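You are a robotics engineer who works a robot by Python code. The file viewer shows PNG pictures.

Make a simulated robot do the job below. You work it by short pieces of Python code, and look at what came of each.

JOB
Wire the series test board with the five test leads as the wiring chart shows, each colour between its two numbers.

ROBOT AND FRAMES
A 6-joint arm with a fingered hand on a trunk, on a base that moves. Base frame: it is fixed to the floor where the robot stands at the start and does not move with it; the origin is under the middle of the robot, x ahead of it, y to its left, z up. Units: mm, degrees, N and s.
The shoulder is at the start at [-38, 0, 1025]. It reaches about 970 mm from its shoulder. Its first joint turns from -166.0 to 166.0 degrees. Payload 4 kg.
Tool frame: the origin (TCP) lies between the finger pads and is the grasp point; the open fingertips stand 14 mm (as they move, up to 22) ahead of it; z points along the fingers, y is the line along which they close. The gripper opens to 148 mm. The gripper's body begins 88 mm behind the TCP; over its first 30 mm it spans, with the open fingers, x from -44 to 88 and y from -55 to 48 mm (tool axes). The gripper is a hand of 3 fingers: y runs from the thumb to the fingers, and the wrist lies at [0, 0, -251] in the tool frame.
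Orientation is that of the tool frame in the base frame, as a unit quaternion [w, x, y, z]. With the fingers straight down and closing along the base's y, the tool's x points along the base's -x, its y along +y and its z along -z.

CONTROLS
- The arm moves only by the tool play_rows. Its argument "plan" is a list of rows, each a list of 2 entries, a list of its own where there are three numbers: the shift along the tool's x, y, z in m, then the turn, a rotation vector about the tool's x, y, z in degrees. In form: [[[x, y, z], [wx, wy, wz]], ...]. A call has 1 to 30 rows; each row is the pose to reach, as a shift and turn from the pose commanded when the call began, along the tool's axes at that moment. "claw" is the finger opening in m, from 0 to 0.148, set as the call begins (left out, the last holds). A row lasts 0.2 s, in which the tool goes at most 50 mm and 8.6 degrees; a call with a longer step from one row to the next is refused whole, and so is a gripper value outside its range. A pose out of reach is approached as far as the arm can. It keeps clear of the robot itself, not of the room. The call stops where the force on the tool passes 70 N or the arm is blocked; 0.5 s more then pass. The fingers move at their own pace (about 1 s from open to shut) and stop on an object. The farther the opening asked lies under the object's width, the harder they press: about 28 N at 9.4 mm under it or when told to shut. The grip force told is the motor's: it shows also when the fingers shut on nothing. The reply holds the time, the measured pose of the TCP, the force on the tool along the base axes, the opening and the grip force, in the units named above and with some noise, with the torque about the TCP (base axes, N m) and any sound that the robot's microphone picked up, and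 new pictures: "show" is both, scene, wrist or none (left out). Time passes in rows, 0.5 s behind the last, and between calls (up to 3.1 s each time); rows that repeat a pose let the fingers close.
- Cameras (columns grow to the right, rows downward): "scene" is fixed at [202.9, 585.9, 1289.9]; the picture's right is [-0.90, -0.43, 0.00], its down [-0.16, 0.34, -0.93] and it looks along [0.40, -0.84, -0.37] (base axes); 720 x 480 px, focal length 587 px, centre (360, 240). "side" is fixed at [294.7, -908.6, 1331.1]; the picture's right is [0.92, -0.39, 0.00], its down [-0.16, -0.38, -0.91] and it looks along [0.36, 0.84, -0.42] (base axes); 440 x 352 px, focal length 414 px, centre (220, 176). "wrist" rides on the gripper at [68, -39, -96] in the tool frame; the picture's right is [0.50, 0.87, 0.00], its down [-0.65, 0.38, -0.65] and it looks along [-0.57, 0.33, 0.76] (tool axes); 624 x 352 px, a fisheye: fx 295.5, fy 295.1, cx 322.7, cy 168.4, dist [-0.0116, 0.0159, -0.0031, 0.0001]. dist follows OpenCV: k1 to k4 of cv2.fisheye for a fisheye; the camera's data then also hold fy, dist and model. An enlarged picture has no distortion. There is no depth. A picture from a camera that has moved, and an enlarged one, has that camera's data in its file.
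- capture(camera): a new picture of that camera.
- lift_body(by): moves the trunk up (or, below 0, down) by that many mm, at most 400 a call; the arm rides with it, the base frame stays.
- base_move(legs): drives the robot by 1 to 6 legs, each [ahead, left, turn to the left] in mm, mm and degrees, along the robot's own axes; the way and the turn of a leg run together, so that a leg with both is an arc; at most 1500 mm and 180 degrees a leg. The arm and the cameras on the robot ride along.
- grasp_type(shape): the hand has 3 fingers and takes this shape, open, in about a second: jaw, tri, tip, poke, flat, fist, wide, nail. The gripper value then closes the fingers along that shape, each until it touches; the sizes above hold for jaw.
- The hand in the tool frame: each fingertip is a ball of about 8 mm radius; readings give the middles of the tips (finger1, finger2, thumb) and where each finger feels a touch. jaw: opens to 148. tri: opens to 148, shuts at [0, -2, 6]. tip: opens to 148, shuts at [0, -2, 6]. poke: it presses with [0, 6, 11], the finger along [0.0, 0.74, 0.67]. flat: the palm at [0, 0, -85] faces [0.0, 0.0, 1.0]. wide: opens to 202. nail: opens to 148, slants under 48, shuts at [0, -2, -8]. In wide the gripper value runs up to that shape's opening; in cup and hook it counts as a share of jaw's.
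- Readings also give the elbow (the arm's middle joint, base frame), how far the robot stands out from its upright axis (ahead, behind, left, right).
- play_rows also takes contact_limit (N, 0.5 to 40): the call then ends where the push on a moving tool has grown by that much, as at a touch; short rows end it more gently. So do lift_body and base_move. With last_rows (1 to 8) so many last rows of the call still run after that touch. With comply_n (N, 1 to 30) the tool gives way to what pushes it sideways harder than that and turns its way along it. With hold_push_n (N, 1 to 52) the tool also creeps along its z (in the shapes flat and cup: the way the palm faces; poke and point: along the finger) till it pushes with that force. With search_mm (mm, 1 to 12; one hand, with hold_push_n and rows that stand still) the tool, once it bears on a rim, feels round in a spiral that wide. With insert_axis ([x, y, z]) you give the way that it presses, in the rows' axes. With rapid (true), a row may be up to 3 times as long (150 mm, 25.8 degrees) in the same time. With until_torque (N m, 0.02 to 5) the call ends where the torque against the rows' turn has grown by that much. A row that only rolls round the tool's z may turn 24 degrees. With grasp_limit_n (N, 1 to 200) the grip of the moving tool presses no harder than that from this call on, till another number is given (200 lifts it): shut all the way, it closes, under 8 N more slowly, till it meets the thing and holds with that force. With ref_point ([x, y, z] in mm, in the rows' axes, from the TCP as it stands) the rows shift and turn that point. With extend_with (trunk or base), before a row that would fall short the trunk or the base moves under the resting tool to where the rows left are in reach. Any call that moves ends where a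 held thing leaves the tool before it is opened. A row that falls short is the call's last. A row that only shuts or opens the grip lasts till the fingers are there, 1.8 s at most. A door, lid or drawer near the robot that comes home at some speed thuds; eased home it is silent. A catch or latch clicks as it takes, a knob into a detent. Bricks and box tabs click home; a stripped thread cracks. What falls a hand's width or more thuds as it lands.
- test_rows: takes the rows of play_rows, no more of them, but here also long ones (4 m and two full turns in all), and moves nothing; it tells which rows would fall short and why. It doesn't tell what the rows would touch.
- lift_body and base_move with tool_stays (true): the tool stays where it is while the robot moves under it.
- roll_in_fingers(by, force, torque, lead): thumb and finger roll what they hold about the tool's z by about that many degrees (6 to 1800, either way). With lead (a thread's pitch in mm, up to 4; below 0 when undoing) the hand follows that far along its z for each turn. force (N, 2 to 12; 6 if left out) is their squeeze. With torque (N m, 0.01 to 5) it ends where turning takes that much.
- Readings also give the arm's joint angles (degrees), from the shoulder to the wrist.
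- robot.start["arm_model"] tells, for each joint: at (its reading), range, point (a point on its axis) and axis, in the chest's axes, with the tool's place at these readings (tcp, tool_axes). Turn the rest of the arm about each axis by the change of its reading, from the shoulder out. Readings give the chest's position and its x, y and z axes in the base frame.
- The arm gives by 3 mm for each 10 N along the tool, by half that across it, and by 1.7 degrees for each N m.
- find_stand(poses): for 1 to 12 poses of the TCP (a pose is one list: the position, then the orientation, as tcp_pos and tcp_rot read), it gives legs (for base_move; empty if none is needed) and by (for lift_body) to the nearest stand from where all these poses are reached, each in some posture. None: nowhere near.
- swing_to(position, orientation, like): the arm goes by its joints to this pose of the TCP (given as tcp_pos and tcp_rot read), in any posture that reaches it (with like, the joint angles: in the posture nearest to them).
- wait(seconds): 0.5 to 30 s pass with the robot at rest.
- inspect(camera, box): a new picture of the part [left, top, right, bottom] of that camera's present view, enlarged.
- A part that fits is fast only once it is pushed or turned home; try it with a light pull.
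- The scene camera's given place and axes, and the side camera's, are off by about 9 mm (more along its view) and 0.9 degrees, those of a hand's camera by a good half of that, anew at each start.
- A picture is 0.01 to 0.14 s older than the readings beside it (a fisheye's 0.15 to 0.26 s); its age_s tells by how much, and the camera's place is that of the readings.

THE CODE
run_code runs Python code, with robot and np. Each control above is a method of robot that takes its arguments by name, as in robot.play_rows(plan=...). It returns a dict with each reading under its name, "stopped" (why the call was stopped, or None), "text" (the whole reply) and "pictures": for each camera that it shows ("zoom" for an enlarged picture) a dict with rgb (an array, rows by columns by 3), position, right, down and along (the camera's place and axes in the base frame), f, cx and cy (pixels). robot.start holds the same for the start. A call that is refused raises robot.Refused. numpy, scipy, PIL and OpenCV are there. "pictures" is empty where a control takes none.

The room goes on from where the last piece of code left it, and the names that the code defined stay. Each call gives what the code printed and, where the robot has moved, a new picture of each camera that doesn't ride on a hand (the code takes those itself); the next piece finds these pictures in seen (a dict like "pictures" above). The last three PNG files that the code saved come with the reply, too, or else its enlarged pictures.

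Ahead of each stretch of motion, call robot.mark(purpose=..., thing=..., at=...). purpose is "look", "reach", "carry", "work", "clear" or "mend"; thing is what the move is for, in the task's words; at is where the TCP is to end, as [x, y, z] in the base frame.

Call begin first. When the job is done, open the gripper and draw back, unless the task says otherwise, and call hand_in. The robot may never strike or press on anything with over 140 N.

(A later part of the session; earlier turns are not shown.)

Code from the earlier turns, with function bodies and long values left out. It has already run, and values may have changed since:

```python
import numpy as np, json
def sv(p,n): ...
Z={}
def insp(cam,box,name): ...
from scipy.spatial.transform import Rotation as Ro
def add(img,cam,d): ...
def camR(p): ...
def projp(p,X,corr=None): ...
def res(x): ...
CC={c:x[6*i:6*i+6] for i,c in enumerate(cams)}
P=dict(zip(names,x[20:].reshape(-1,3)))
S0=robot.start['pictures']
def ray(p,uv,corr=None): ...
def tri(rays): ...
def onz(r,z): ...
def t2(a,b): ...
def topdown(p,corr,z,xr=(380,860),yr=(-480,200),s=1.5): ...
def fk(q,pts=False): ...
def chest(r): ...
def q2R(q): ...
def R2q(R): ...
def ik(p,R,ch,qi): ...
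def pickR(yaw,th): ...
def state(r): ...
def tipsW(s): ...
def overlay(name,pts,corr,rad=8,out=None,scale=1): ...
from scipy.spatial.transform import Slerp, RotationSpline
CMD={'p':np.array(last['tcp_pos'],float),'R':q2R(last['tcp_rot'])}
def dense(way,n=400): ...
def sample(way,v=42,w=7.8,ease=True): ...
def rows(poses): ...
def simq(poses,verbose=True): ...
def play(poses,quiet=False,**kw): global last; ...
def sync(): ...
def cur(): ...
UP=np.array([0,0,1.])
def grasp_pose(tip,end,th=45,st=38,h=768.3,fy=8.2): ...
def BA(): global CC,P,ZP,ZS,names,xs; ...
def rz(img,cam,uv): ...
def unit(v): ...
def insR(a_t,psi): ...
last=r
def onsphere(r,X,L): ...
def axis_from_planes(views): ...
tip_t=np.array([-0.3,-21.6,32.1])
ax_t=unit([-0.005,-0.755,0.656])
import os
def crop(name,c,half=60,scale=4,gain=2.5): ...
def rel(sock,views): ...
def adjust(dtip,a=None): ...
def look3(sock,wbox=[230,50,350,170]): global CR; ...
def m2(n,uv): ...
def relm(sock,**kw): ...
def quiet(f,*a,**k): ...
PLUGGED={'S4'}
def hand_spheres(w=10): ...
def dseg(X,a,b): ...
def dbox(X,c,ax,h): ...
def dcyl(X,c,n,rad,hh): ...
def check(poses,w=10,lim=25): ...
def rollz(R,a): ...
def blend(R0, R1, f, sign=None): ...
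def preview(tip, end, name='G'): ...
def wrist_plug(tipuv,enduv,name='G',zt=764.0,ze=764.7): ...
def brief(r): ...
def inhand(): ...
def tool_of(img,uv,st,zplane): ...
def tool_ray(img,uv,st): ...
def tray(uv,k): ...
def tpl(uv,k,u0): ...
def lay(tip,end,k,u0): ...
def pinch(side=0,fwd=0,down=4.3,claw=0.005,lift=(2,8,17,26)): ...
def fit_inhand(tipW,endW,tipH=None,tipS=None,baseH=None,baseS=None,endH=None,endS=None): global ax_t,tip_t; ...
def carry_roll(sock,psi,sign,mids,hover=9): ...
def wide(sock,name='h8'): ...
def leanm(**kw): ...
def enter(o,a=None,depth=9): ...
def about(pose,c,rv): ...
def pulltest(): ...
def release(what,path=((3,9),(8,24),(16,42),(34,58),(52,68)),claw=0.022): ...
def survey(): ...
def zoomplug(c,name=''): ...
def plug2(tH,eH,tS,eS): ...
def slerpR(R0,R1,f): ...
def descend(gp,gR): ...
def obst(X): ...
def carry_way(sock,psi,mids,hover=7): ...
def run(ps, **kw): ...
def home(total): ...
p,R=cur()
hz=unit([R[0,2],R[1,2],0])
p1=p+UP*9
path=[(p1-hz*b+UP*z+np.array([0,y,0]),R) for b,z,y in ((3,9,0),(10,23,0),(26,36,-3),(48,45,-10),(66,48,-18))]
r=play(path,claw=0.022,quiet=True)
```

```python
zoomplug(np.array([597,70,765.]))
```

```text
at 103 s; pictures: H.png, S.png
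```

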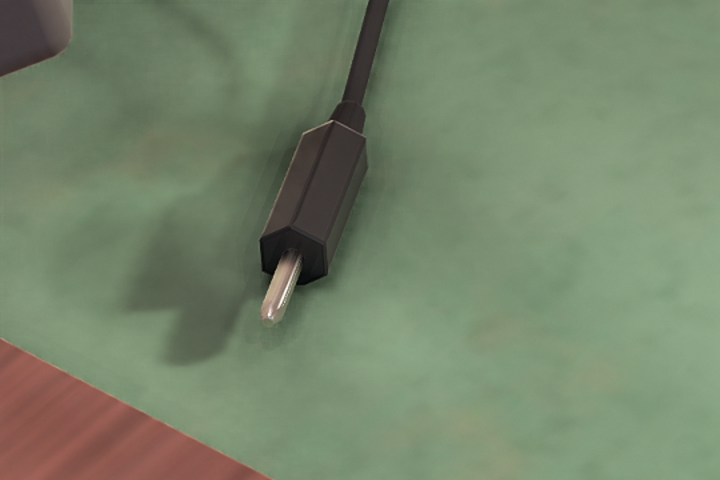

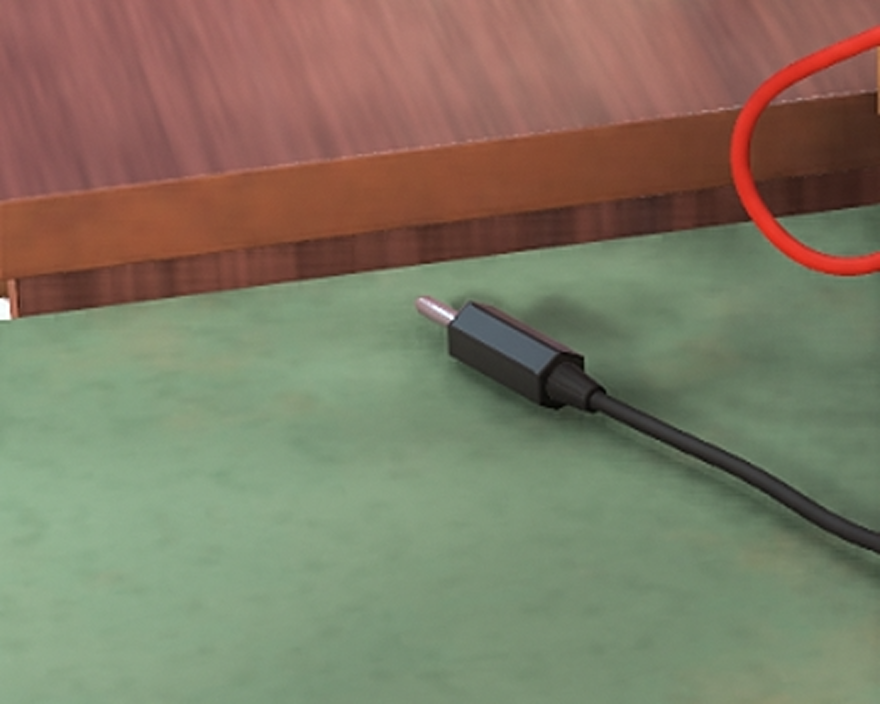

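```python
X,E=plug2((269,320),(351,108),(419,301),(597,399))
gp,gR=grasp_pose(X,E,th=45,st=38,h=768.0,fy=7.2); print(gp)
p,R=cur()
way=[(p,R),(np.array([622,48,872.]),slerpR(R,gR,.4)),(np.array([605,50,845.]),slerpR(R,gR,.82)),(gp+[0,0,15],gR)]
ps=sample(way,v=30,w=7.6); check(ps,23,45)
```

```text
tip [599.85  92.22 764.35] [0.1, 0.1] end [618.69  41.29 764.69] [0.0, 0.0] len 54.3 yaw 110.3
[612.74  57.38 777.33]
n 16 qmin [ -27.   15.   87. -113.   20.   37.    0.] qmax [  5.  43. 123.  44.  70. 148.   0.] step [ 3.  5.  4. 24.  7. 22.  0.] 
 qend [ 5.1 43.3 86.7 44.  69.6 37.3  0. ]
{'strip': (14.7, 'finger', 15), 'fan': (10.9, 'cam', 6), 'desk': (41.7, 'finger', 15), 'plugS3': (36.1, 'palm', 15)}
at 103 s; pictures: none, as the robot has not moved
```

```python
way=[(p,R),(np.array([612,32,866.]),slerpR(R,gR,.36)),(np.array([600,42,838.]),slerpR(R,gR,.82)),(gp+[0,0,15],gR)]
ps=sample(way,v=30,w=7.2); check(ps,23,45)
robot.mark(purpose='reach',thing='black test lead, second plug',at=list(map(float,gp)))
r=play(ps,claw=0.0255,quiet=True); brief(r); preview(X,E)
```

```text
n 17 qmin [ -27.   14.   87. -114.   18.   35.    0.] qmax [  5.  43. 124.  44.  70. 149.   0.] step [ 3.  5.  4. 27.  7. 24.  0.] 
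 qend [ 5.1 43.3 86.7 44.  69.6 37.3  0. ]
{'strip': (14.7, 'finger', 16), 'fan': (31.2, 'cam', 7), 'desk': (41.7, 'finger', 16), 'plugS3': (36.1, 'palm', 16)}
cmd-meas [-0.46 -0.52 -0.47] [-0.28 -0.18 -0.45]
{'stopped': None, 'tcp_pos': [613.2, 57.9, 792.8], 'ft_force': [1.2, -0.1, -0.7], 'width': 26.6, 'grip_force': 0.1, 'fingertips': [[17.9, 11.0, 5.9], [-18.3, 10.7, 6.1], [0.6, -21.4, 5.5]], 'touch': None, 'heard': None}
at 107 s; pictures: scene, side, G.png
```

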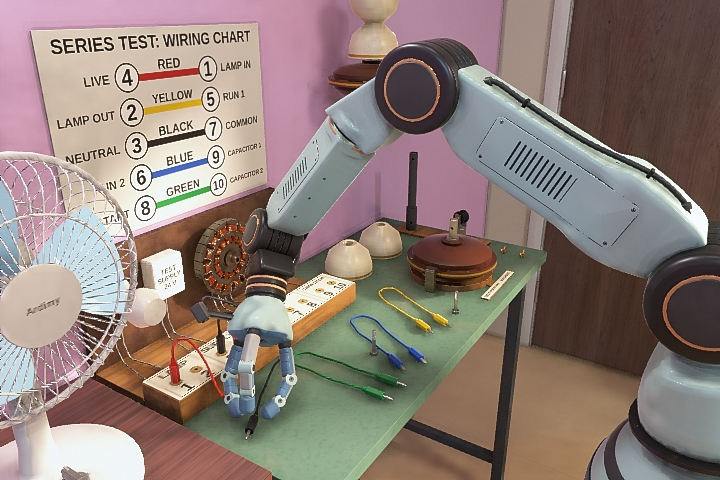

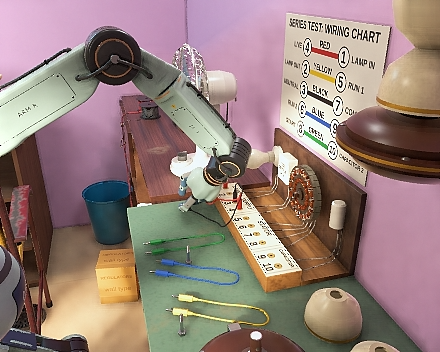

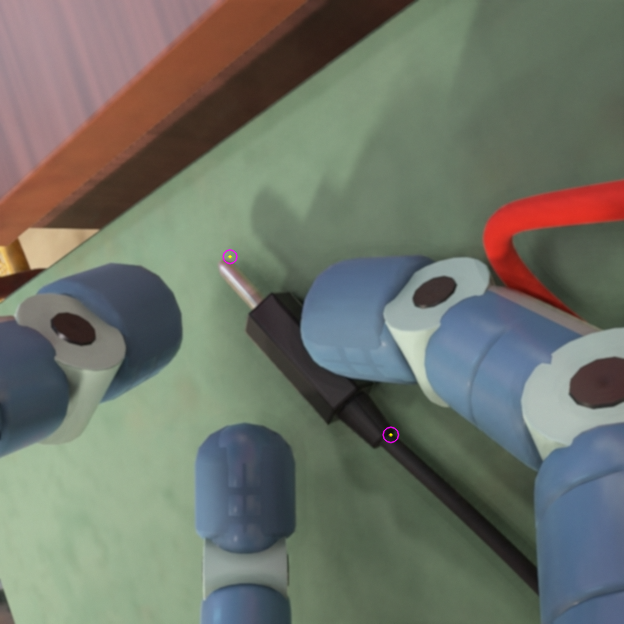

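```python
def descend(gp,gR,claw=None):
    p,R=cur(); sl=Slerp([0,1],Ro.from_matrix([R,gR])); h=p[2]-gp[2]
    ps=[(np.r_[(p+(gp-p)*f)[:2],gp[2]+z],sl(f).as_matrix()) for f,z in [(.6,h-3),(1,8),(1,4.5),(1,2),(1,0),(1,-2),(1,-4),(1,-6)]]
    kw={'claw':claw} if claw else {}
    r=play(ps,quiet=True,contact_limit=3,**kw); brief(r); quiet(insp,'wrist',[230,30,430,230],'w7'); return r
def pinch(side=0,fwd=0,down=4.3,claw=0.005):
    p,R=cur(); hz=unit([R[0,2],R[1,2],0]); p=p+hz*fwd+R[:,0]*side
    r=play([(p-UP*2.3,R)],quiet=True); print(r['tcp_pos'],r['ft_force'])
    r=play([(p-UP*z,R) for z in (down,down,down,down-2,-1)],quiet=True,claw=claw,grasp_limit_n=200); brief(r)
    ps=[(p+UP*z,R) for z in (5,13,21,26)]
    r=play(ps,quiet=True,claw=0.0,grasp_limit_n=22); brief(r)
    if r['stopped'] and r.get('touch') and CMD['p'][2]<ps[-1][0][2]-6:
        r=play(sample([cur(),ps[-1]],v=9),quiet=True); brief(r)
    return r
def ontable(r): return bool(r.get('touch') and r['touch'][0] and r['touch'][1] and abs(r['tcp_pos'][2]-779.3)<2.5)
r=descend(gp-gR[:,0]*1.3,gR,claw=0.022)
if ontable(r):
    robot.mark(purpose='carry',thing='black test lead to socket 7',at=[float(v) for v in P['S7']+[-7,-5,46]])
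    r=pinch(); os.remove('w7.png'); inhand()
```

```text
cmd-meas [ 0.1  -0.02 -0.24] [0. 0. 0.]
{'stopped': "stopped in row 7: the force on the tool changed by as much as was asked; the commanded pose now lies on the row's line, as far along as the tool got", 'tcp_pos': [610.8, 55.5, 778.1], 'ft_force': [-0.8, 0.4, 1.3], 'width': 22.6, 'grip_force': 0.0, 'fingertips': [[16.2, 9.5, 4.1], [-15.4, 9.2, 4.7], [-0.2, -18.7, 6.3]], 'touch': [[13.2, 12.1, 15.4], [-12.3, 11.4, 15.5], None], 'heard': None}
cmd-meas [ 0.    0.38 -2.14] [-0.02  0.1   0.04]
[610.9, 55.1, 777.7] [0.8, 0.5, 4.6]
cmd-meas [-0.5  -1.32 -1.84] [0. 0. 0.]
{'stopped': None, 'tcp_pos': [611.4, 56.8, 780.7], 'ft_force': [0.4, -0.3, -0.5], 'width': 7.1, 'grip_force': 8.8, 'fingertips': [[9.1, 1.9, 4.5], [-9.7, 2.0, 5.1], [0.7, -5.7, 3.1]], 'touch': [[4.9, 2.0, 6.0], [-5.4, 1.9, 7.0], None], 'heard': None}
cmd-meas [-0.2  -1.22 -1.64] [ 0.1   0.02 -0.01]
{'stopped': None, 'tcp_pos': [611.1, 56.7, 805.5], 'ft_force': [-0.2, 0.2, 0.3], 'width': 5.5, 'grip_force': 22.2, 'fingertips': [[9.7, 1.4, 5.0], [-9.7, 2.0, 5.1], [-0.3, -4.5, 3.7]], 'touch': None, 'heard': None}
at 112 s; pictures: scene, side, W.png, H.png, S.png
```

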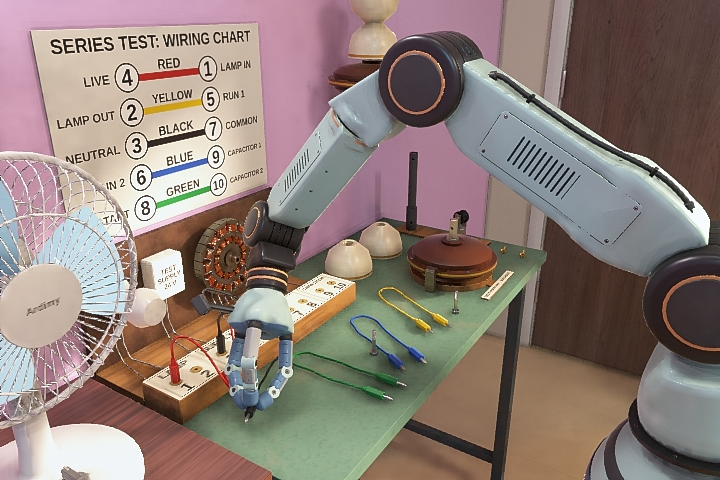

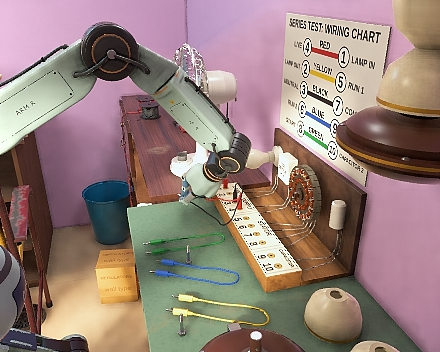

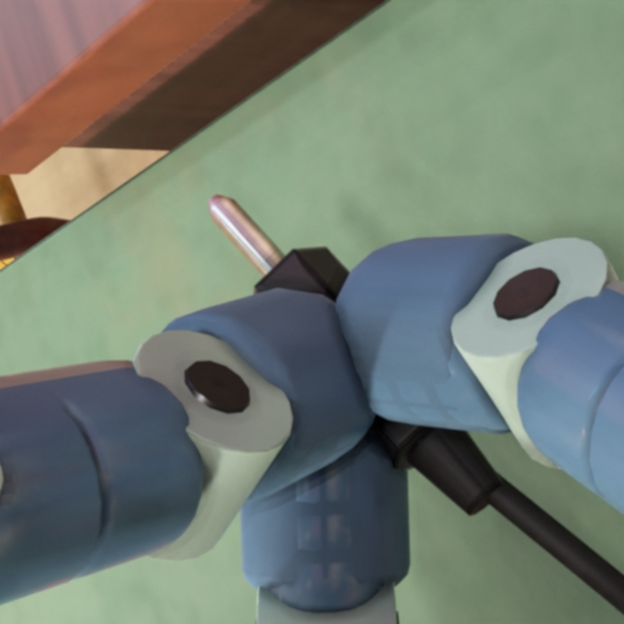

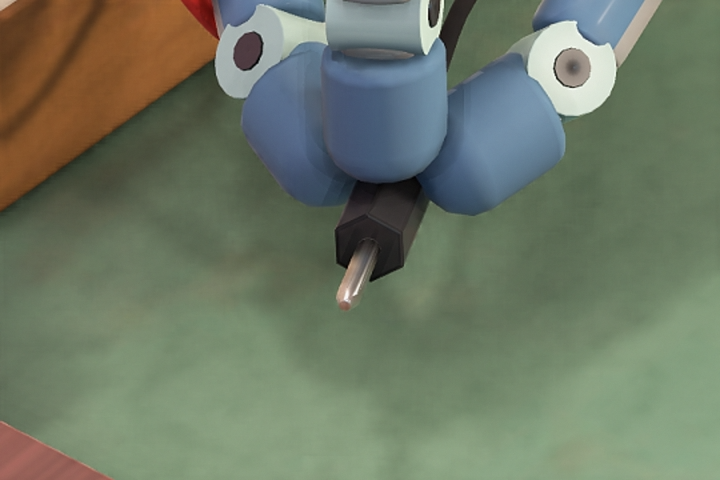

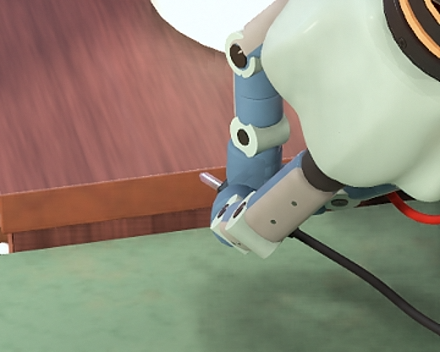

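```python
fit_inhand((213,199),(488,497),tipH=(344,304),baseH=(368,247),tipS=(200,175))
p,R=cur(); R1=insR(ax_t,22); p1=P['S7']+UP*6.5-R1@tip_t
way=[(p,R),(np.array([606,25,845.]),slerpR(R,R1,.2)),(np.array([612,-70,866.]),slerpR(R,R1,.55)),(np.array([652,-168,866.]),slerpR(R,R1,.88)),(p1+[-6,0,11],R1),(p1,R1)]
ps=sample(way,v=30,w=6.6); check(ps,2,45)
print([ (p+R@tip_t).round() for p,R in ps[::3]])
```

```text
tip [ -0.27 -19.97  34.65] axis [-0.01 -0.72  0.69] phi 46.2 station 37.7 dw [-0.45  1.26 -0.55] rms 0.59
n 21 qmin [   5.   16.   88.   31.   28. -135.    0.] qmax [ 26.  40. 117. 100.  70.  36.   0.] step [ 2.  3.  2.  9.  4. 15.  0.] 
 qend [  25.6   27.9  112.2   99.8   36.3 -134.7    0. ]
{'strip': (23.2, 'finger', 20)}
[array([595.,  88., 800.]), array([589.,  58., 824.]), array([591.,  16., 831.]), array([597., -36., 833.]), array([612., -91., 829.]), array([ 640., -144.,  827.]), array([ 680., -179.,  823.])]
at 112 s; pictures: none, as the robot has not moved
```

```python
robot.mark(purpose='carry',thing='black test lead to socket 7',at=[float(v) for v in p1])
r=run(ps+[ps[-1]]); wide('S7'); look3('S7')
```

```text
cmd-meas [ 0.48 -2.82 -2.  ] [0.28 0.29 0.18]
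{'stopped': None, 'tcp_pos': [691.2, -186.0, 845.9], 'ft_force': [-0.6, -0.7, -0.8], 'width': 5.7, 'grip_force': 21.8, 'fingertips': [[9.5, 2.6, 5.0], [-9.7, 2.0, 5.1], [-0.6, -3.3, 2.3]], 'touch': None, 'heard': None}
at 117 s; pictures: scene, side, h8.png, m.png
```

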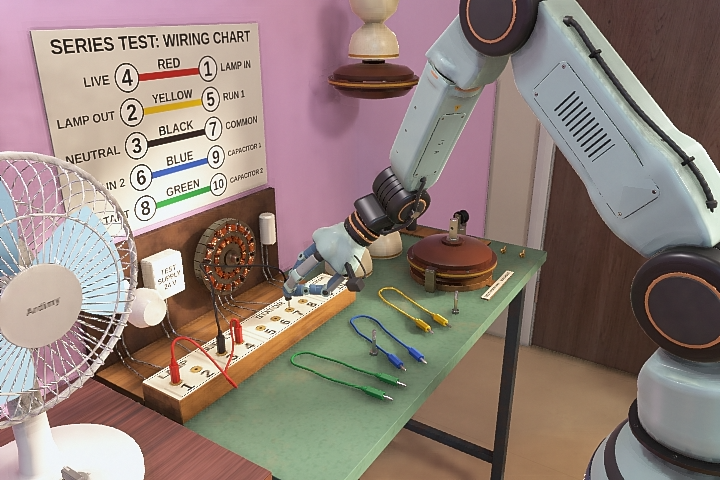

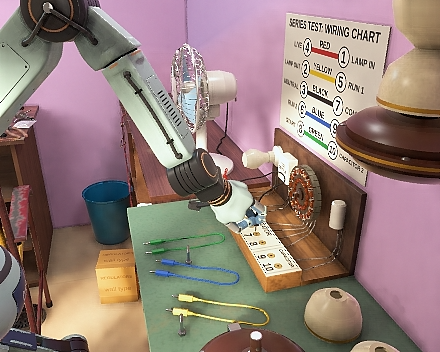

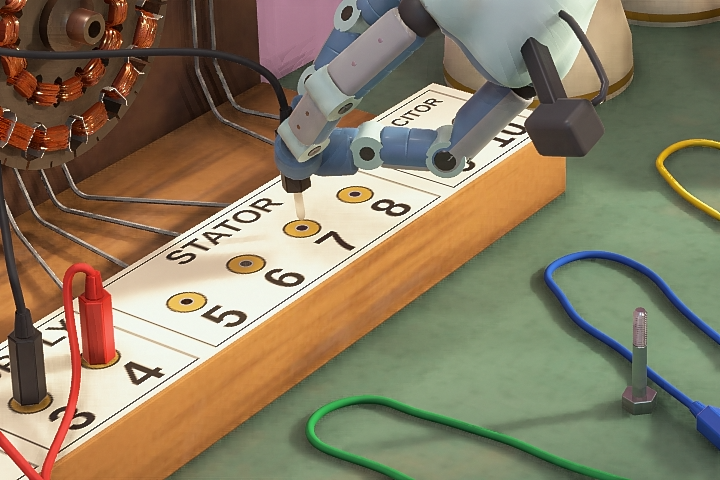

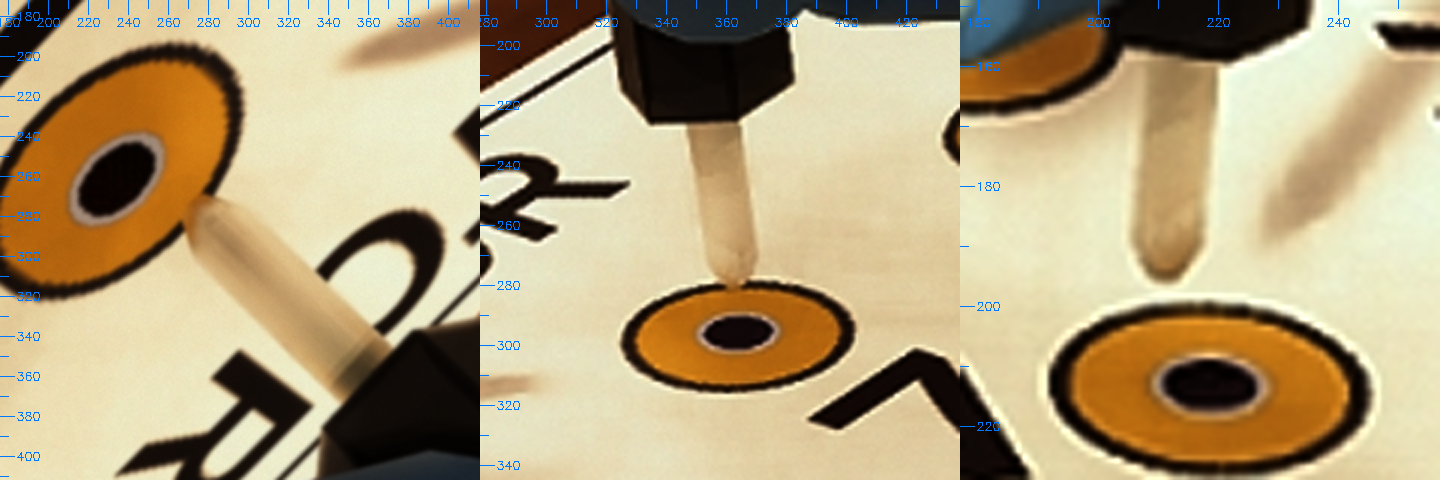

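```python
o=relm('S7',W=((197,204),(116,179)),H=((734,286),(739,332)),S=((1165,277),(1210,385)))
a=leanm(W=((197,204),(368,373)),H=((734,286),(714,122)),S=((1165,277),(1182,60)))
```

```text
offset (array([-1.5 ,  2.68,  5.65]), [0.2, 0.2, 0.0])
axis [-0.05 -0.04 -1.  ] [1.31 1.13 0.  ]
at 117 s; pictures: none, as the robot has not moved
```

```python
robot.mark(purpose='work',thing='black test lead into socket 7',at=[float(v) for v in CMD['p']-[o[0],o[1],o[2]+16]])
tgt=adjust([-o[0],-o[1],3-o[2]],a)
r=play(sample([cur(),tgt],v=4,w=2.2,ease=False)+[tgt],quiet=True); brief(r); look3('S7')
```

```text
cmd-meas [-1.58 -1.29 -3.05] [0.1  0.34 0.31]
{'stopped': None, 'tcp_pos': [692.7, -191.6, 843.5], 'ft_force': [0.0, 0.9, 0.0], 'width': 5.7, 'grip_force': 21.6, 'fingertips': [[9.5, 2.6, 5.0], [-9.7, 2.0, 5.1], [-0.6, -3.3, 2.3]], 'touch': None, 'heard': None}
at 118 s; pictures: scene, side, m.png
```

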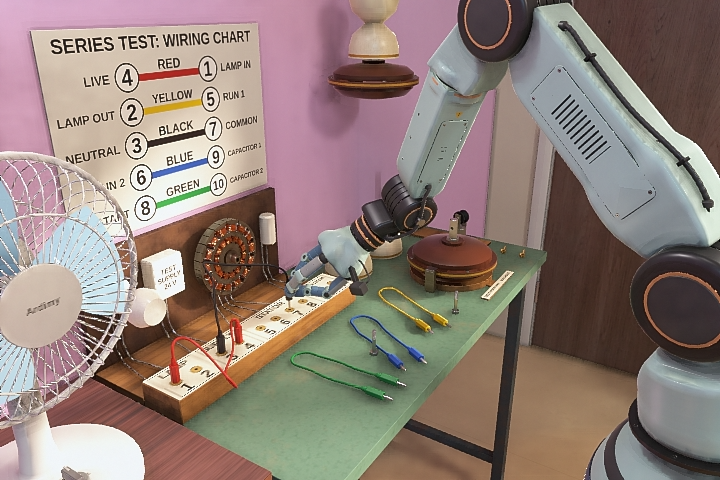

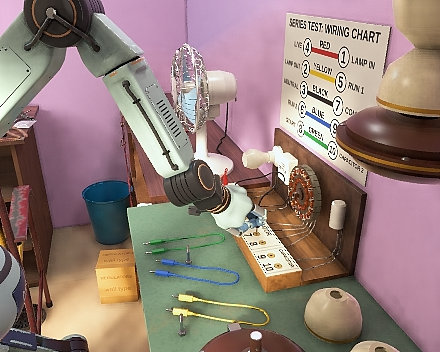

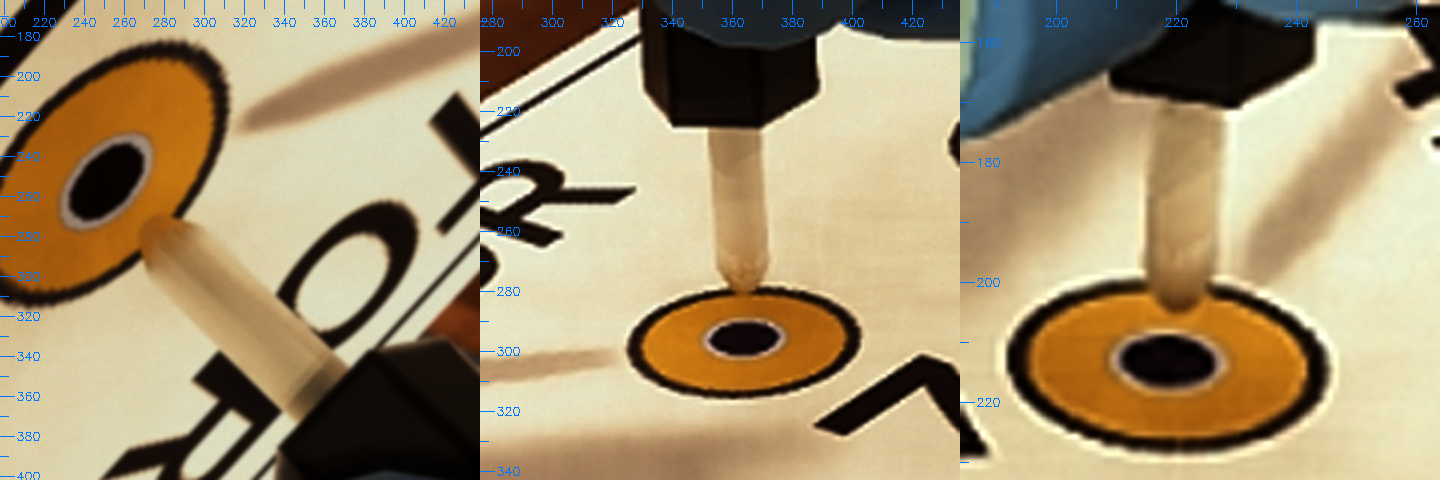

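```python
o=relm('S7',W=((150,225),(106,181)),H=((743,292),(744,339)),S=((1179,307),(1168,361)))
z0=last['tcp_pos'][2]-o[2]
r=enter(o*[0.8,0.8,1],depth=8); dep=z0-r['tcp_pos'][2]; print('depth',dep)
if dep>6.5 and abs(r['ft_force'][2])<3: r=home(16-dep+10)
wide('S7'); look3('S7')
```

```text
offset (array([ 0.23, -0.29,  3.59]), [0.2, 0.2, 0.1])
cmd-meas [ 0.04 -2.45 -3.23] [0.04 0.44 0.2 ]
{'stopped': None, 'tcp_pos': [690.9, -190.2, 832.1], 'ft_force': [0.1, 0.0, 3.4], 'width': 5.6, 'grip_force': 21.8, 'fingertips': [[9.5, 2.6, 5.0], [-9.7, 2.0, 5.1], [-0.6, -3.3, 2.3]], 'touch': [[4.6, 2.6, 7.7], [-4.0, 2.4, 7.8], None], 'heard': None}
depth 7.812457222521402
at 119 s; pictures: scene, side, h8.png, m.png
```

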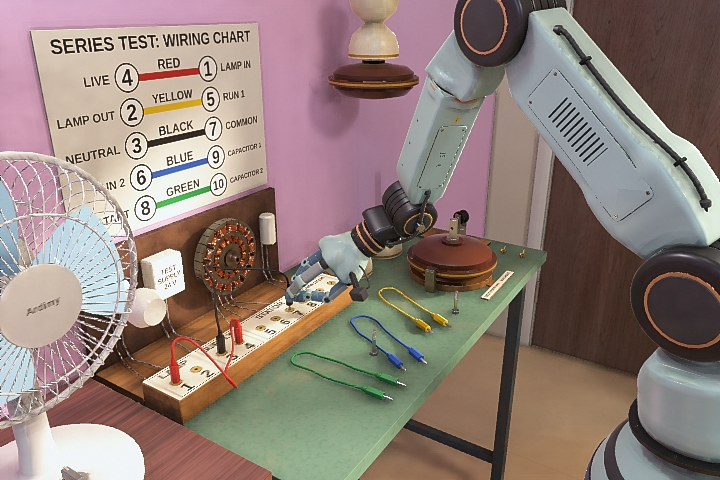

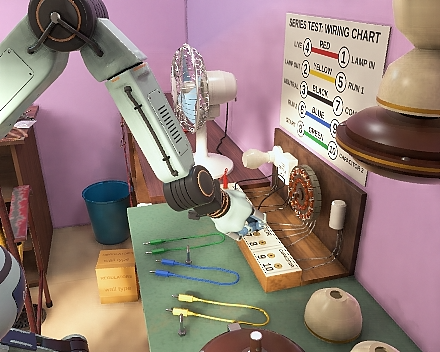

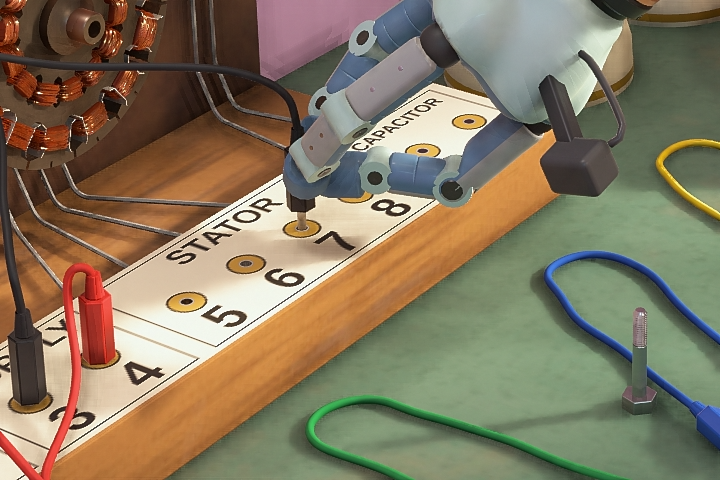

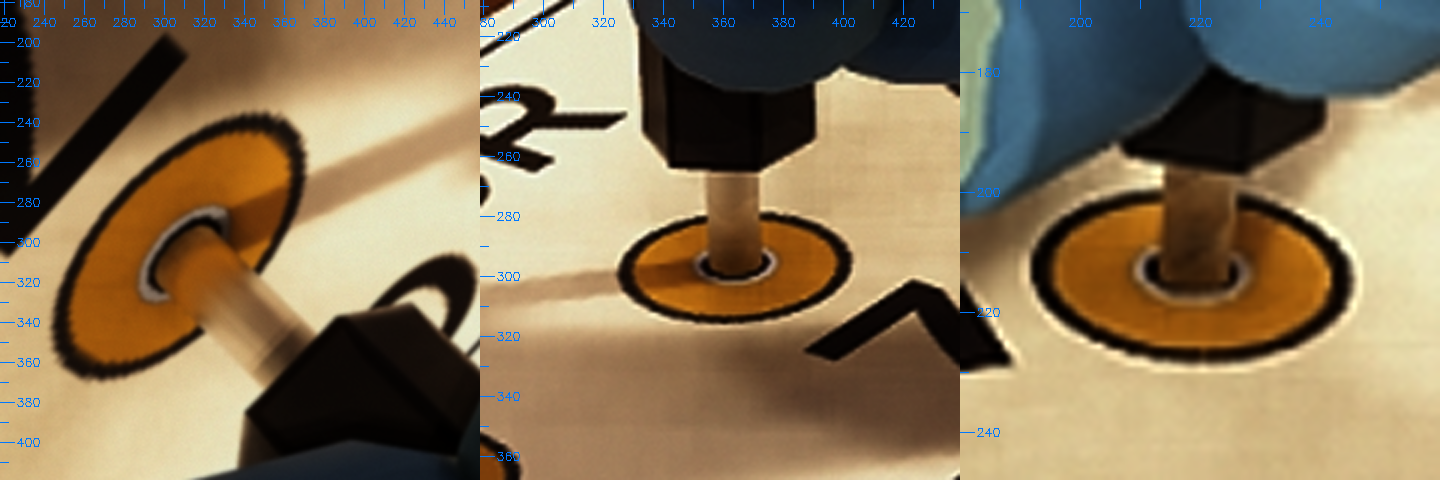

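```python
r=home(18); look3('S7')
```

```text
cmd-meas [ 1.24 -2.05 -8.23] [0.06 0.74 0.23]
{'stopped': None, 'tcp_pos': [689.7, -190.6, 819.1], 'ft_force': [-0.4, 1.5, 15.1], 'width': 5.3, 'grip_force': 28.0, 'fingertips': [[9.3, 4.1, 5.1], [-9.5, 3.9, 5.1], [0.1, -0.9, 0.9]], 'touch': [[5.0, 4.9, 8.7], [-5.1, 5.5, 9.0], None], 'heard': 'snap'}
['heard: snap']
at 121 s; pictures: scene, side, m.png
```

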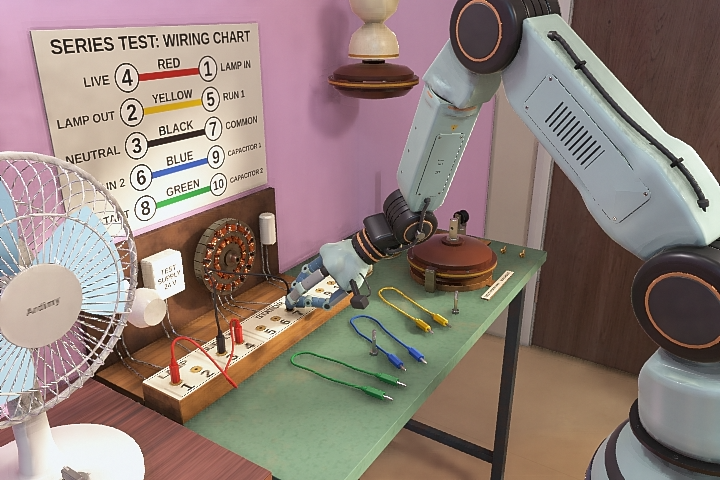

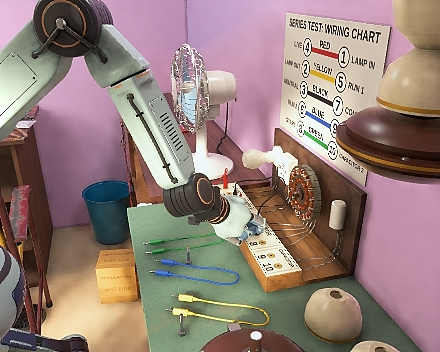

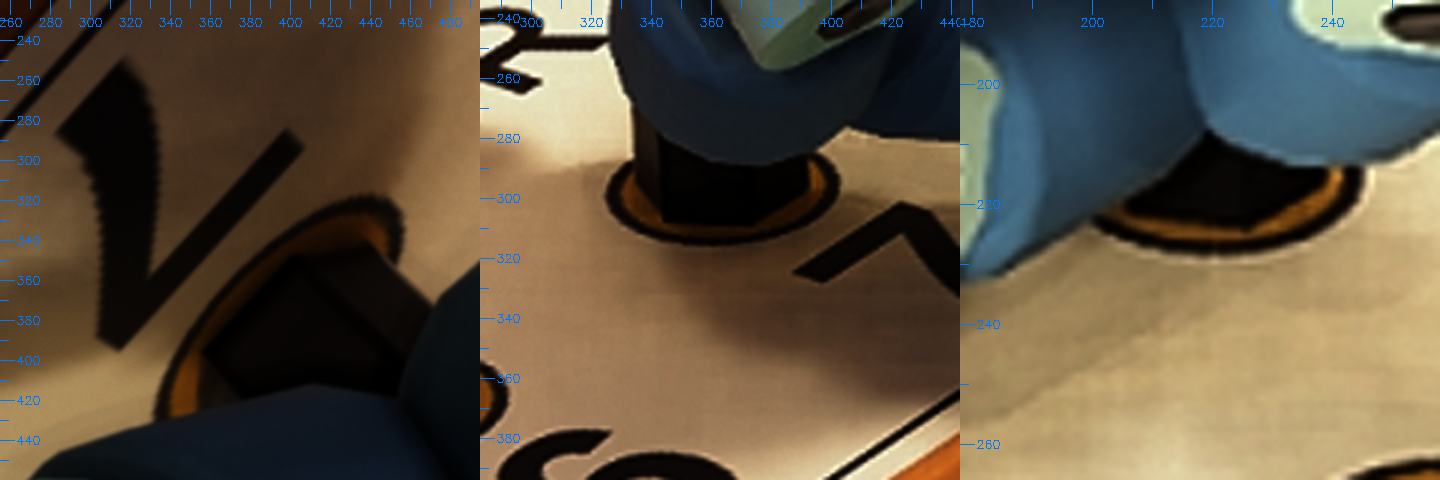

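```python
pulltest(); release('black test lead in socket 7',path=((3,9),(10,24),(24,40),(44,54),(60,62)),claw=0.021); PLUGGED.add('S7')
quiet(insp,'scene',[345,320,435,380],'H'); quiet(insp,'side',[140,232,215,292],'S'); overlay('S',[],CC['side'],scale=2)
r=robot.capture(camera='wrist'); quiet(insp,'wrist',[120,60,520,352],'W')
```

```text
cmd-meas [-0.16 -2.15 -1.74] [0.17 0.1  0.05]
pull [0.62, 0.85, -0.76] [691.1, -190.5, 821.1]
cmd-meas [ 0.78 -1.28 -2.44] [0.31 0.2  0.3 ]
{'stopped': None, 'tcp_pos': [634.8, -214.5, 883.8], 'ft_force': [0.2, -0.1, 0.2], 'width': 20.7, 'grip_force': 0.1, 'fingertips': [[16.1, 9.2, 6.6], [-16.4, 9.1, 5.8], [-0.6, -18.4, 5.9]], 'touch': None, 'heard': None}
at 124 s; pictures: scene, side, H.png, S.png, W.png
```

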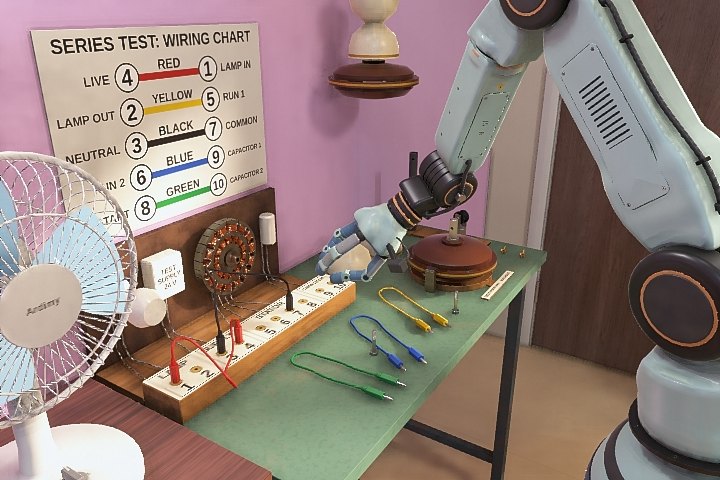

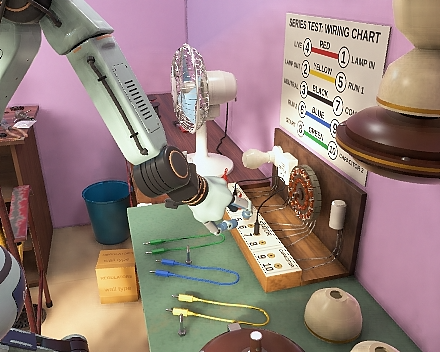

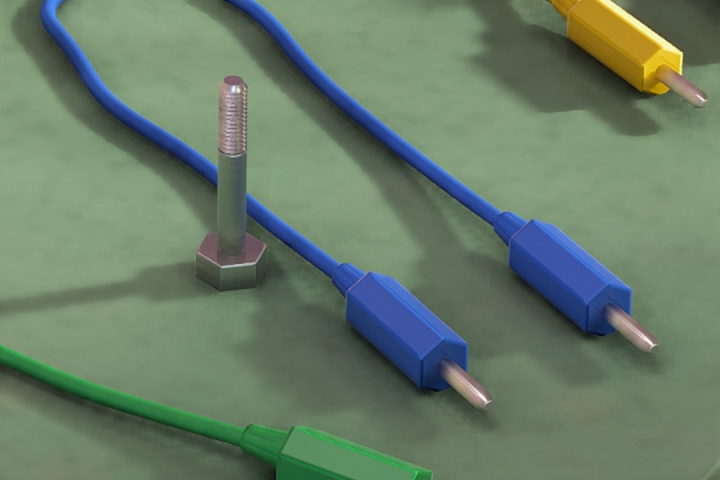

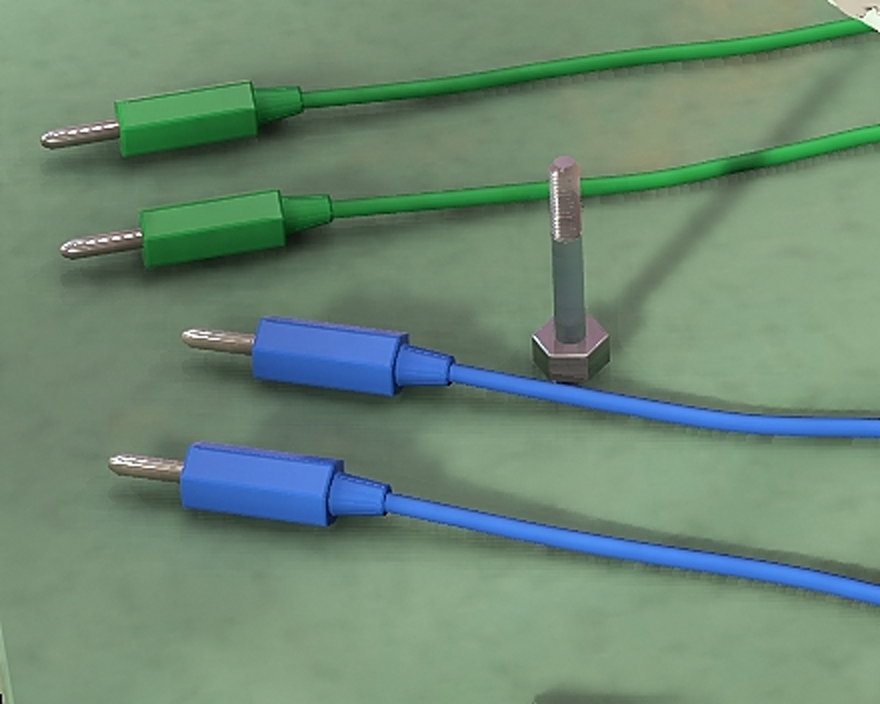

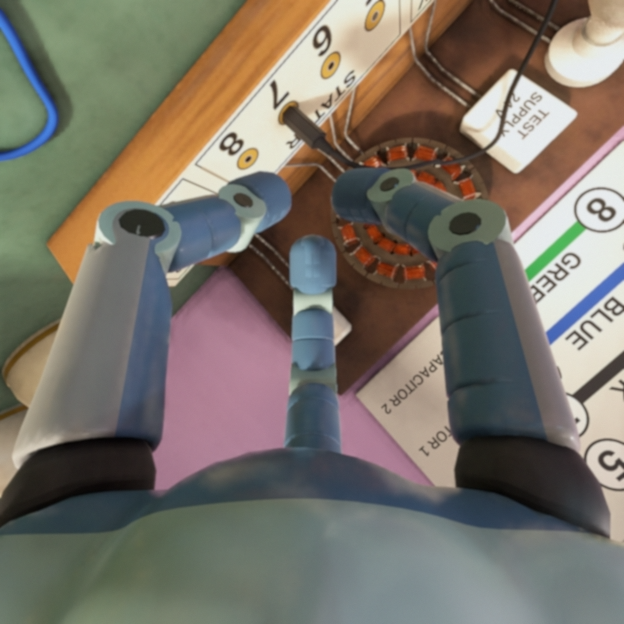

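```python
KW=(Z['W']['f'],Z['W']['cx'],Z['W']['cy'])
for nm,ang,sg,pts in [('F1',30,-1,[(389,184),(464,223)]),('th',270,1,[(243,200),(141,222)])]:
    u=np.array([np.cos(np.radians(ang)),np.sin(np.radians(ang)),0]); l=np.array([-u[1],u[0],0])*sg
    for uv,hw in zip(pts,(8.3,9.3)):
        c,d=tray(uv,KW); Xp=c+d*(hw-c@l)/(d@l); print(nm,'r',round(Xp@u,1),'z',round(Xp[2],1))
B1,e=tri([rz('H','scene',(232,81)),rz('S','side',(281.5,81.5))]); print('bolt top',B1,e)
print('bolt neck',tri([rz('H','scene',(231,248)),rz('S','side',(285,167.5))]))
bAt,bAe=plug2((489,404),(340,273),(182,338),(452,372))
bBt,bBe=plug2((654,347),(501,222),(108,464),(388,501))
for t,e in ((bAt,bAe),(bBt,bBe)):
    a=unit(np.r_[(t-e)[:2],0]); rt=np.array([a[1],-a[0],0]); print('bolt station',-(B1-t)@a,'right',(B1-t)@rt)
for uv in [(530,388),(570,395),(610,403)]:
    Xc=onz(rz('S','side',np.array(uv)/2),763); print(Xc,np.linalg.norm((Xc-B1)[:2]))
```

```text
F1 r 35.0 z -8.9
F1 r 48.7 z -40.3
th r 29.1 z -13.9
th r 49.9 z -40.6
bolt top [ 534.65 -175.64  804.22] [0.0, 0.0]
bolt neck (array([ 534.64, -175.69,  764.59]), [0.1, 0.1])
tip [ 465.82 -146.48  764.08] [0.1, 0.1] end [ 510.49 -177.21  764.1 ] [0.1, 0.1] len 54.2 yaw 145.5
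tip [ 443.   -179.13  764.16] [0.1, 0.1] end [ 487.62 -209.8   764.03] [0.1, 0.1] len 54.1 yaw 145.5
bolt station 73.2384641472011 right 14.9844204230237
bolt station 73.54799027707205 right 54.79496633461104
[ 522.92 -186.44  763.  ] 15.954186159976079
[ 529.21 -191.49  763.  ] 16.758777314952717
[ 535.38 -196.8   763.  ] 21.178867969937553
at 124 s; pictures: none, as the robot has not moved
```

```python
def hand_spheres(w=10):
    r=8+w/2; S=[]
    for ang in (30,150,270):
        u=np.array([np.cos(np.radians(ang)),np.sin(np.radians(ang)),0])
        pts=[u*(r+1.5)+[0,0,6],u*(r+13.5)+[0,0,-10],u*(r*0.4+42)+[0,0,-40],u*38+[0,0,-82]]
        for a,b,rad in zip(pts[:-1],pts[1:],(10.5,11,13)):
            for f in (0,.25,.5,.75): S.append((a+(b-a)*f,rad,'finger'))
        S.append((u*28+[0,0,-102],22,'palm'))
    S+=[(np.array([0,0,-120.]),38,'palm'),(np.array([0,0,-160.]),36,'wrist'),(np.array([0,0,-205.]),48,'wrist'),(np.array([0,0,-251.]),55,'wrist'),(np.array([76,-44,-108.]),22,'cam')]
    return S
_ob2=obst
def obst(X):
    o=_ob2(X)
    for k,b in (('bolt1',[534.65,-175.65]),('bolt2',[454.6,-370.9])):
        o[k]=min(dseg(X,b+[760],b+[802])-3,dcyl(X,b+[762],UP,7.5,2.6))
    return o
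X,E=bAt,bAe
gp,gR=grasp_pose(X,E,th=45,st=38,h=768.0,fy=7.2); print(gp)
p,R=cur()
way=[(p,R),(np.array([565,-195,888.]),slerpR(R,gR,.5)),(gp+[6,-2,88],slerpR(R,gR,.93)),(gp+[0,0,60],gR),(gp+[0,0,40],gR),(gp+[0,0,15],gR)]
ps=sample(way,v=26,w=7.4); check(ps,22,45); check([(gp+[0,0,z],gR) for z in (10,5,0,-3)],22,20); check([(gp+[0,0,z],gR) for z in (-3,10,20,30)],4,20)
print([(q-gp).round(1) for q,_ in ps[-7:]])
```

```text
[ 496.43 -167.53  777.33]
n 18 qmin [  21.   15.   85.   12.   35. -131.    0.] qmax [ 33.  45. 120.  94.  89.   6.   0.] step [ 1.  5.  3. 13.  6. 18.  0.] 
 qend [21.  44.9 84.9 12.6 84.9  6.1  0. ]
{'bolt1': (6.0, 'finger', 17)}
n 4 qmin [21. 45. 84. 13. 83.  6.  0.] qmax [21. 47. 85. 13. 84.  6.  0.] step [0. 1. 0. 0. 0. 0. 0.] 
 qend [20.9 46.9 84.4 12.7 83.5  5.8  0. ]
{'bolt1': (4.4, 'finger', 3)}
n 4 qmin [21. 43. 84. 13. 83.  6.  0.] qmax [21. 47. 85. 13. 86.  6.  0.] step [0. 1. 0. 0. 1. 0. 0.] 
 qend [21.1 43.3 85.3 12.5 86.2  6.3  0. ]
{'bolt1': (2.3, 'finger', 0)}
[array([ 23.6,  -9.1, 100.9]), array([14.4, -5.2, 95.4]), array([ 6.4, -2.1, 88.5]), array([ 0.7, -0.2, 69.8]), array([ 0. ,  0. , 44.3]), array([ 0. ,  0. , 23.9]), array([ 0.,  0., 15.])]
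at 124 s; pictures: none, as the robot has not moved
```

```python
def yawed(X,E,st,dyaw,th=45):
    a=unit(np.r_[(X-E)[:2],0]); c=X-a*st; a2=Ro.from_rotvec([0,0,np.radians(dyaw)]).as_matrix()@a
    return grasp_pose(c+a2*st,c-a2*10,th=th,st=st,h=768.0,fy=7.2)
gp,gR=yawed(X,E,36.8,4.5); print(gp)
way=[(p,R),(np.array([565,-195,888.]),slerpR(R,gR,.5)),(gp+[6,-2,88],slerpR(R,gR,.93)),(gp+[0,0,62],gR),(gp+[0,0,45],gR),(gp+[0,0,34],gR)]
ps=sample(way,v=26,w=7.4); check(ps,22,45); check([(gp+[0,0,z],gR) for z in (20,10,5,0,-3)],22,20); check([(gp+[0,0,z],gR) for z in (-3,10,20,30)],4,20)
robot.mark(purpose='reach',thing='blue test lead, first plug',at=list(map(float,gp)))
r=play(ps+[ps[-1]],quiet=True); brief(r)
def preview2(pts,box=[230,60,520,350]):
    quiet(insp,'wrist',box,'G'); overlay('G',pts,CC['wrist'],rad=1.5)
preview2([X,E,B1,B1-UP*40])
a=projp(S0['scene'],gp+UP*25,CC['scene']); quiet(insp,'scene',[a[0]-70,a[1]-45,a[0]+50,a[1]+35],'h4'); overlay('h4',tipsW(state(last)),CC['scene'])
```

```text
[ 495.4  -166.91  777.33]
n 17 qmin [  20.   15.   85.   10.   35. -131.    0.] qmax [ 33.  43. 120.  94.  90.   5.   0.] step [ 1.  5.  3. 14.  6. 18.  0.] 
 qend [19.8 43.  84.9 10.1 87.   4.4  0. ]
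{'bolt1': (11.2, 'finger', 16)}
n 5 qmin [20. 44. 84. 10. 84.  4.  0.] qmax [20. 47. 85. 10. 86.  4.  0.] step [0. 1. 0. 0. 1. 0. 0.] 
 qend [19.6 47.  83.9 10.3 83.9  4.1  0. ]
{'bolt1': (7.5, 'finger', 4)}
n 4 qmin [20. 43. 84. 10. 84.  4.  0.] qmax [20. 47. 85. 10. 87.  4.  0.] step [0. 1. 0. 0. 1. 0. 0.] 
 qend [19.8 43.4 84.8 10.1 86.6  4.4  0. ]
{'bolt1': (5.9, 'finger', 2)}
cmd-meas [ 1.1  -2.51 -0.77] [0.14 0.13 0.01]
{'stopped': None, 'tcp_pos': [494.3, -164.4, 812.1], 'ft_force': [-0.3, 0.6, 1.1], 'width': 20.7, 'grip_force': 0.1, 'fingertips': [[16.1, 9.2, 6.6], [-16.4, 9.1, 5.8], [-0.6, -18.4, 5.9]], 'touch': None, 'heard': None}
at 128 s; pictures: scene, side, G.png, h4.png
```

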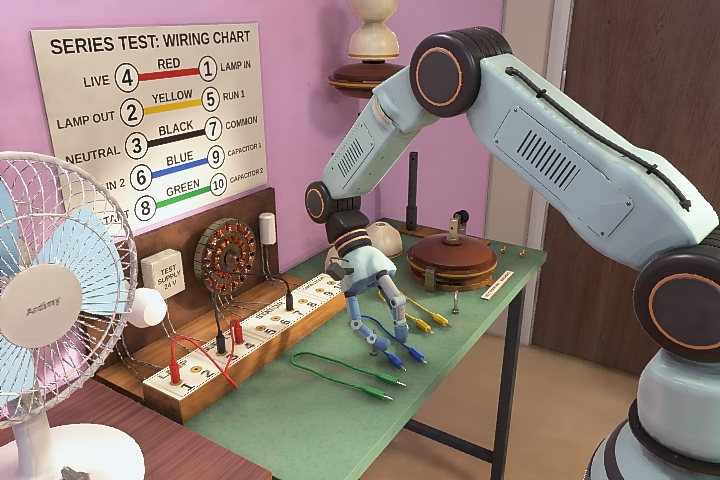

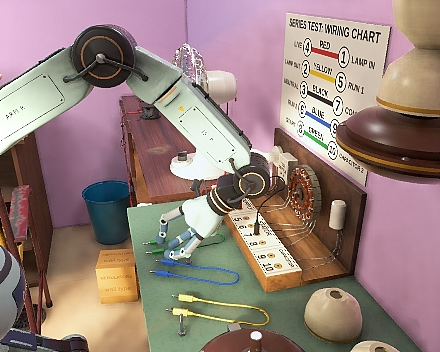

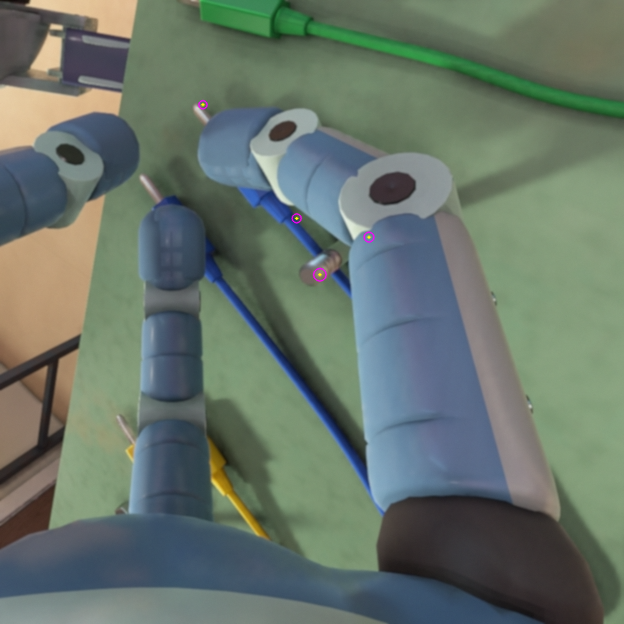

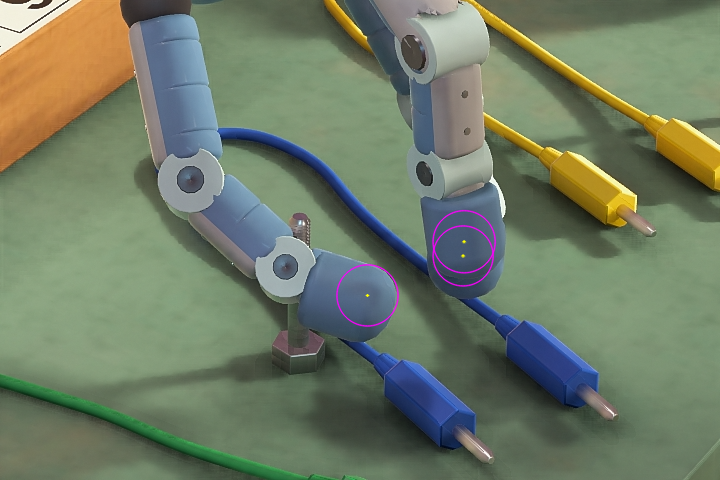

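```python
p,R=cur(); g2=gp-gR[:,0]*0.6-unit([gR[0,2],gR[1,2],0])*1.0
ps=[(np.r_[g2[:2],gp[2]+z],gR) for z in (29,24,19,14,9,5,2,0,-2,-4,-6)]
r=play(ps,quiet=True,contact_limit=3); brief(r)
quiet(insp,'wrist',[230,30,430,230],'w7'); preview2([X,E,B1,B1-UP*40])
quiet(insp,'side',[145,235,220,295],'S'); overlay('S',[],CC['side'],scale=2)
```

```text
cmd-meas [-0.07 -0.04 -0.35] [0. 0. 0.]
{'stopped': "stopped in row 10: the force on the tool changed by as much as was asked; the commanded pose now lies on the row's line, as far along as the tool got", 'tcp_pos': [497.9, -166.7, 777.9], 'ft_force': [-0.1, 0.6, 1.7], 'width': 20.4, 'grip_force': 0.0, 'fingertips': [[16.3, 7.4, 6.0], [-16.4, 9.1, 5.8], [-0.6, -18.4, 5.9]], 'touch': [[11.6, 12.1, 14.6], [-11.0, 11.6, 12.5], None], 'heard': None}
at 130 s; pictures: scene, side, w7.png, G.png, S.png
```

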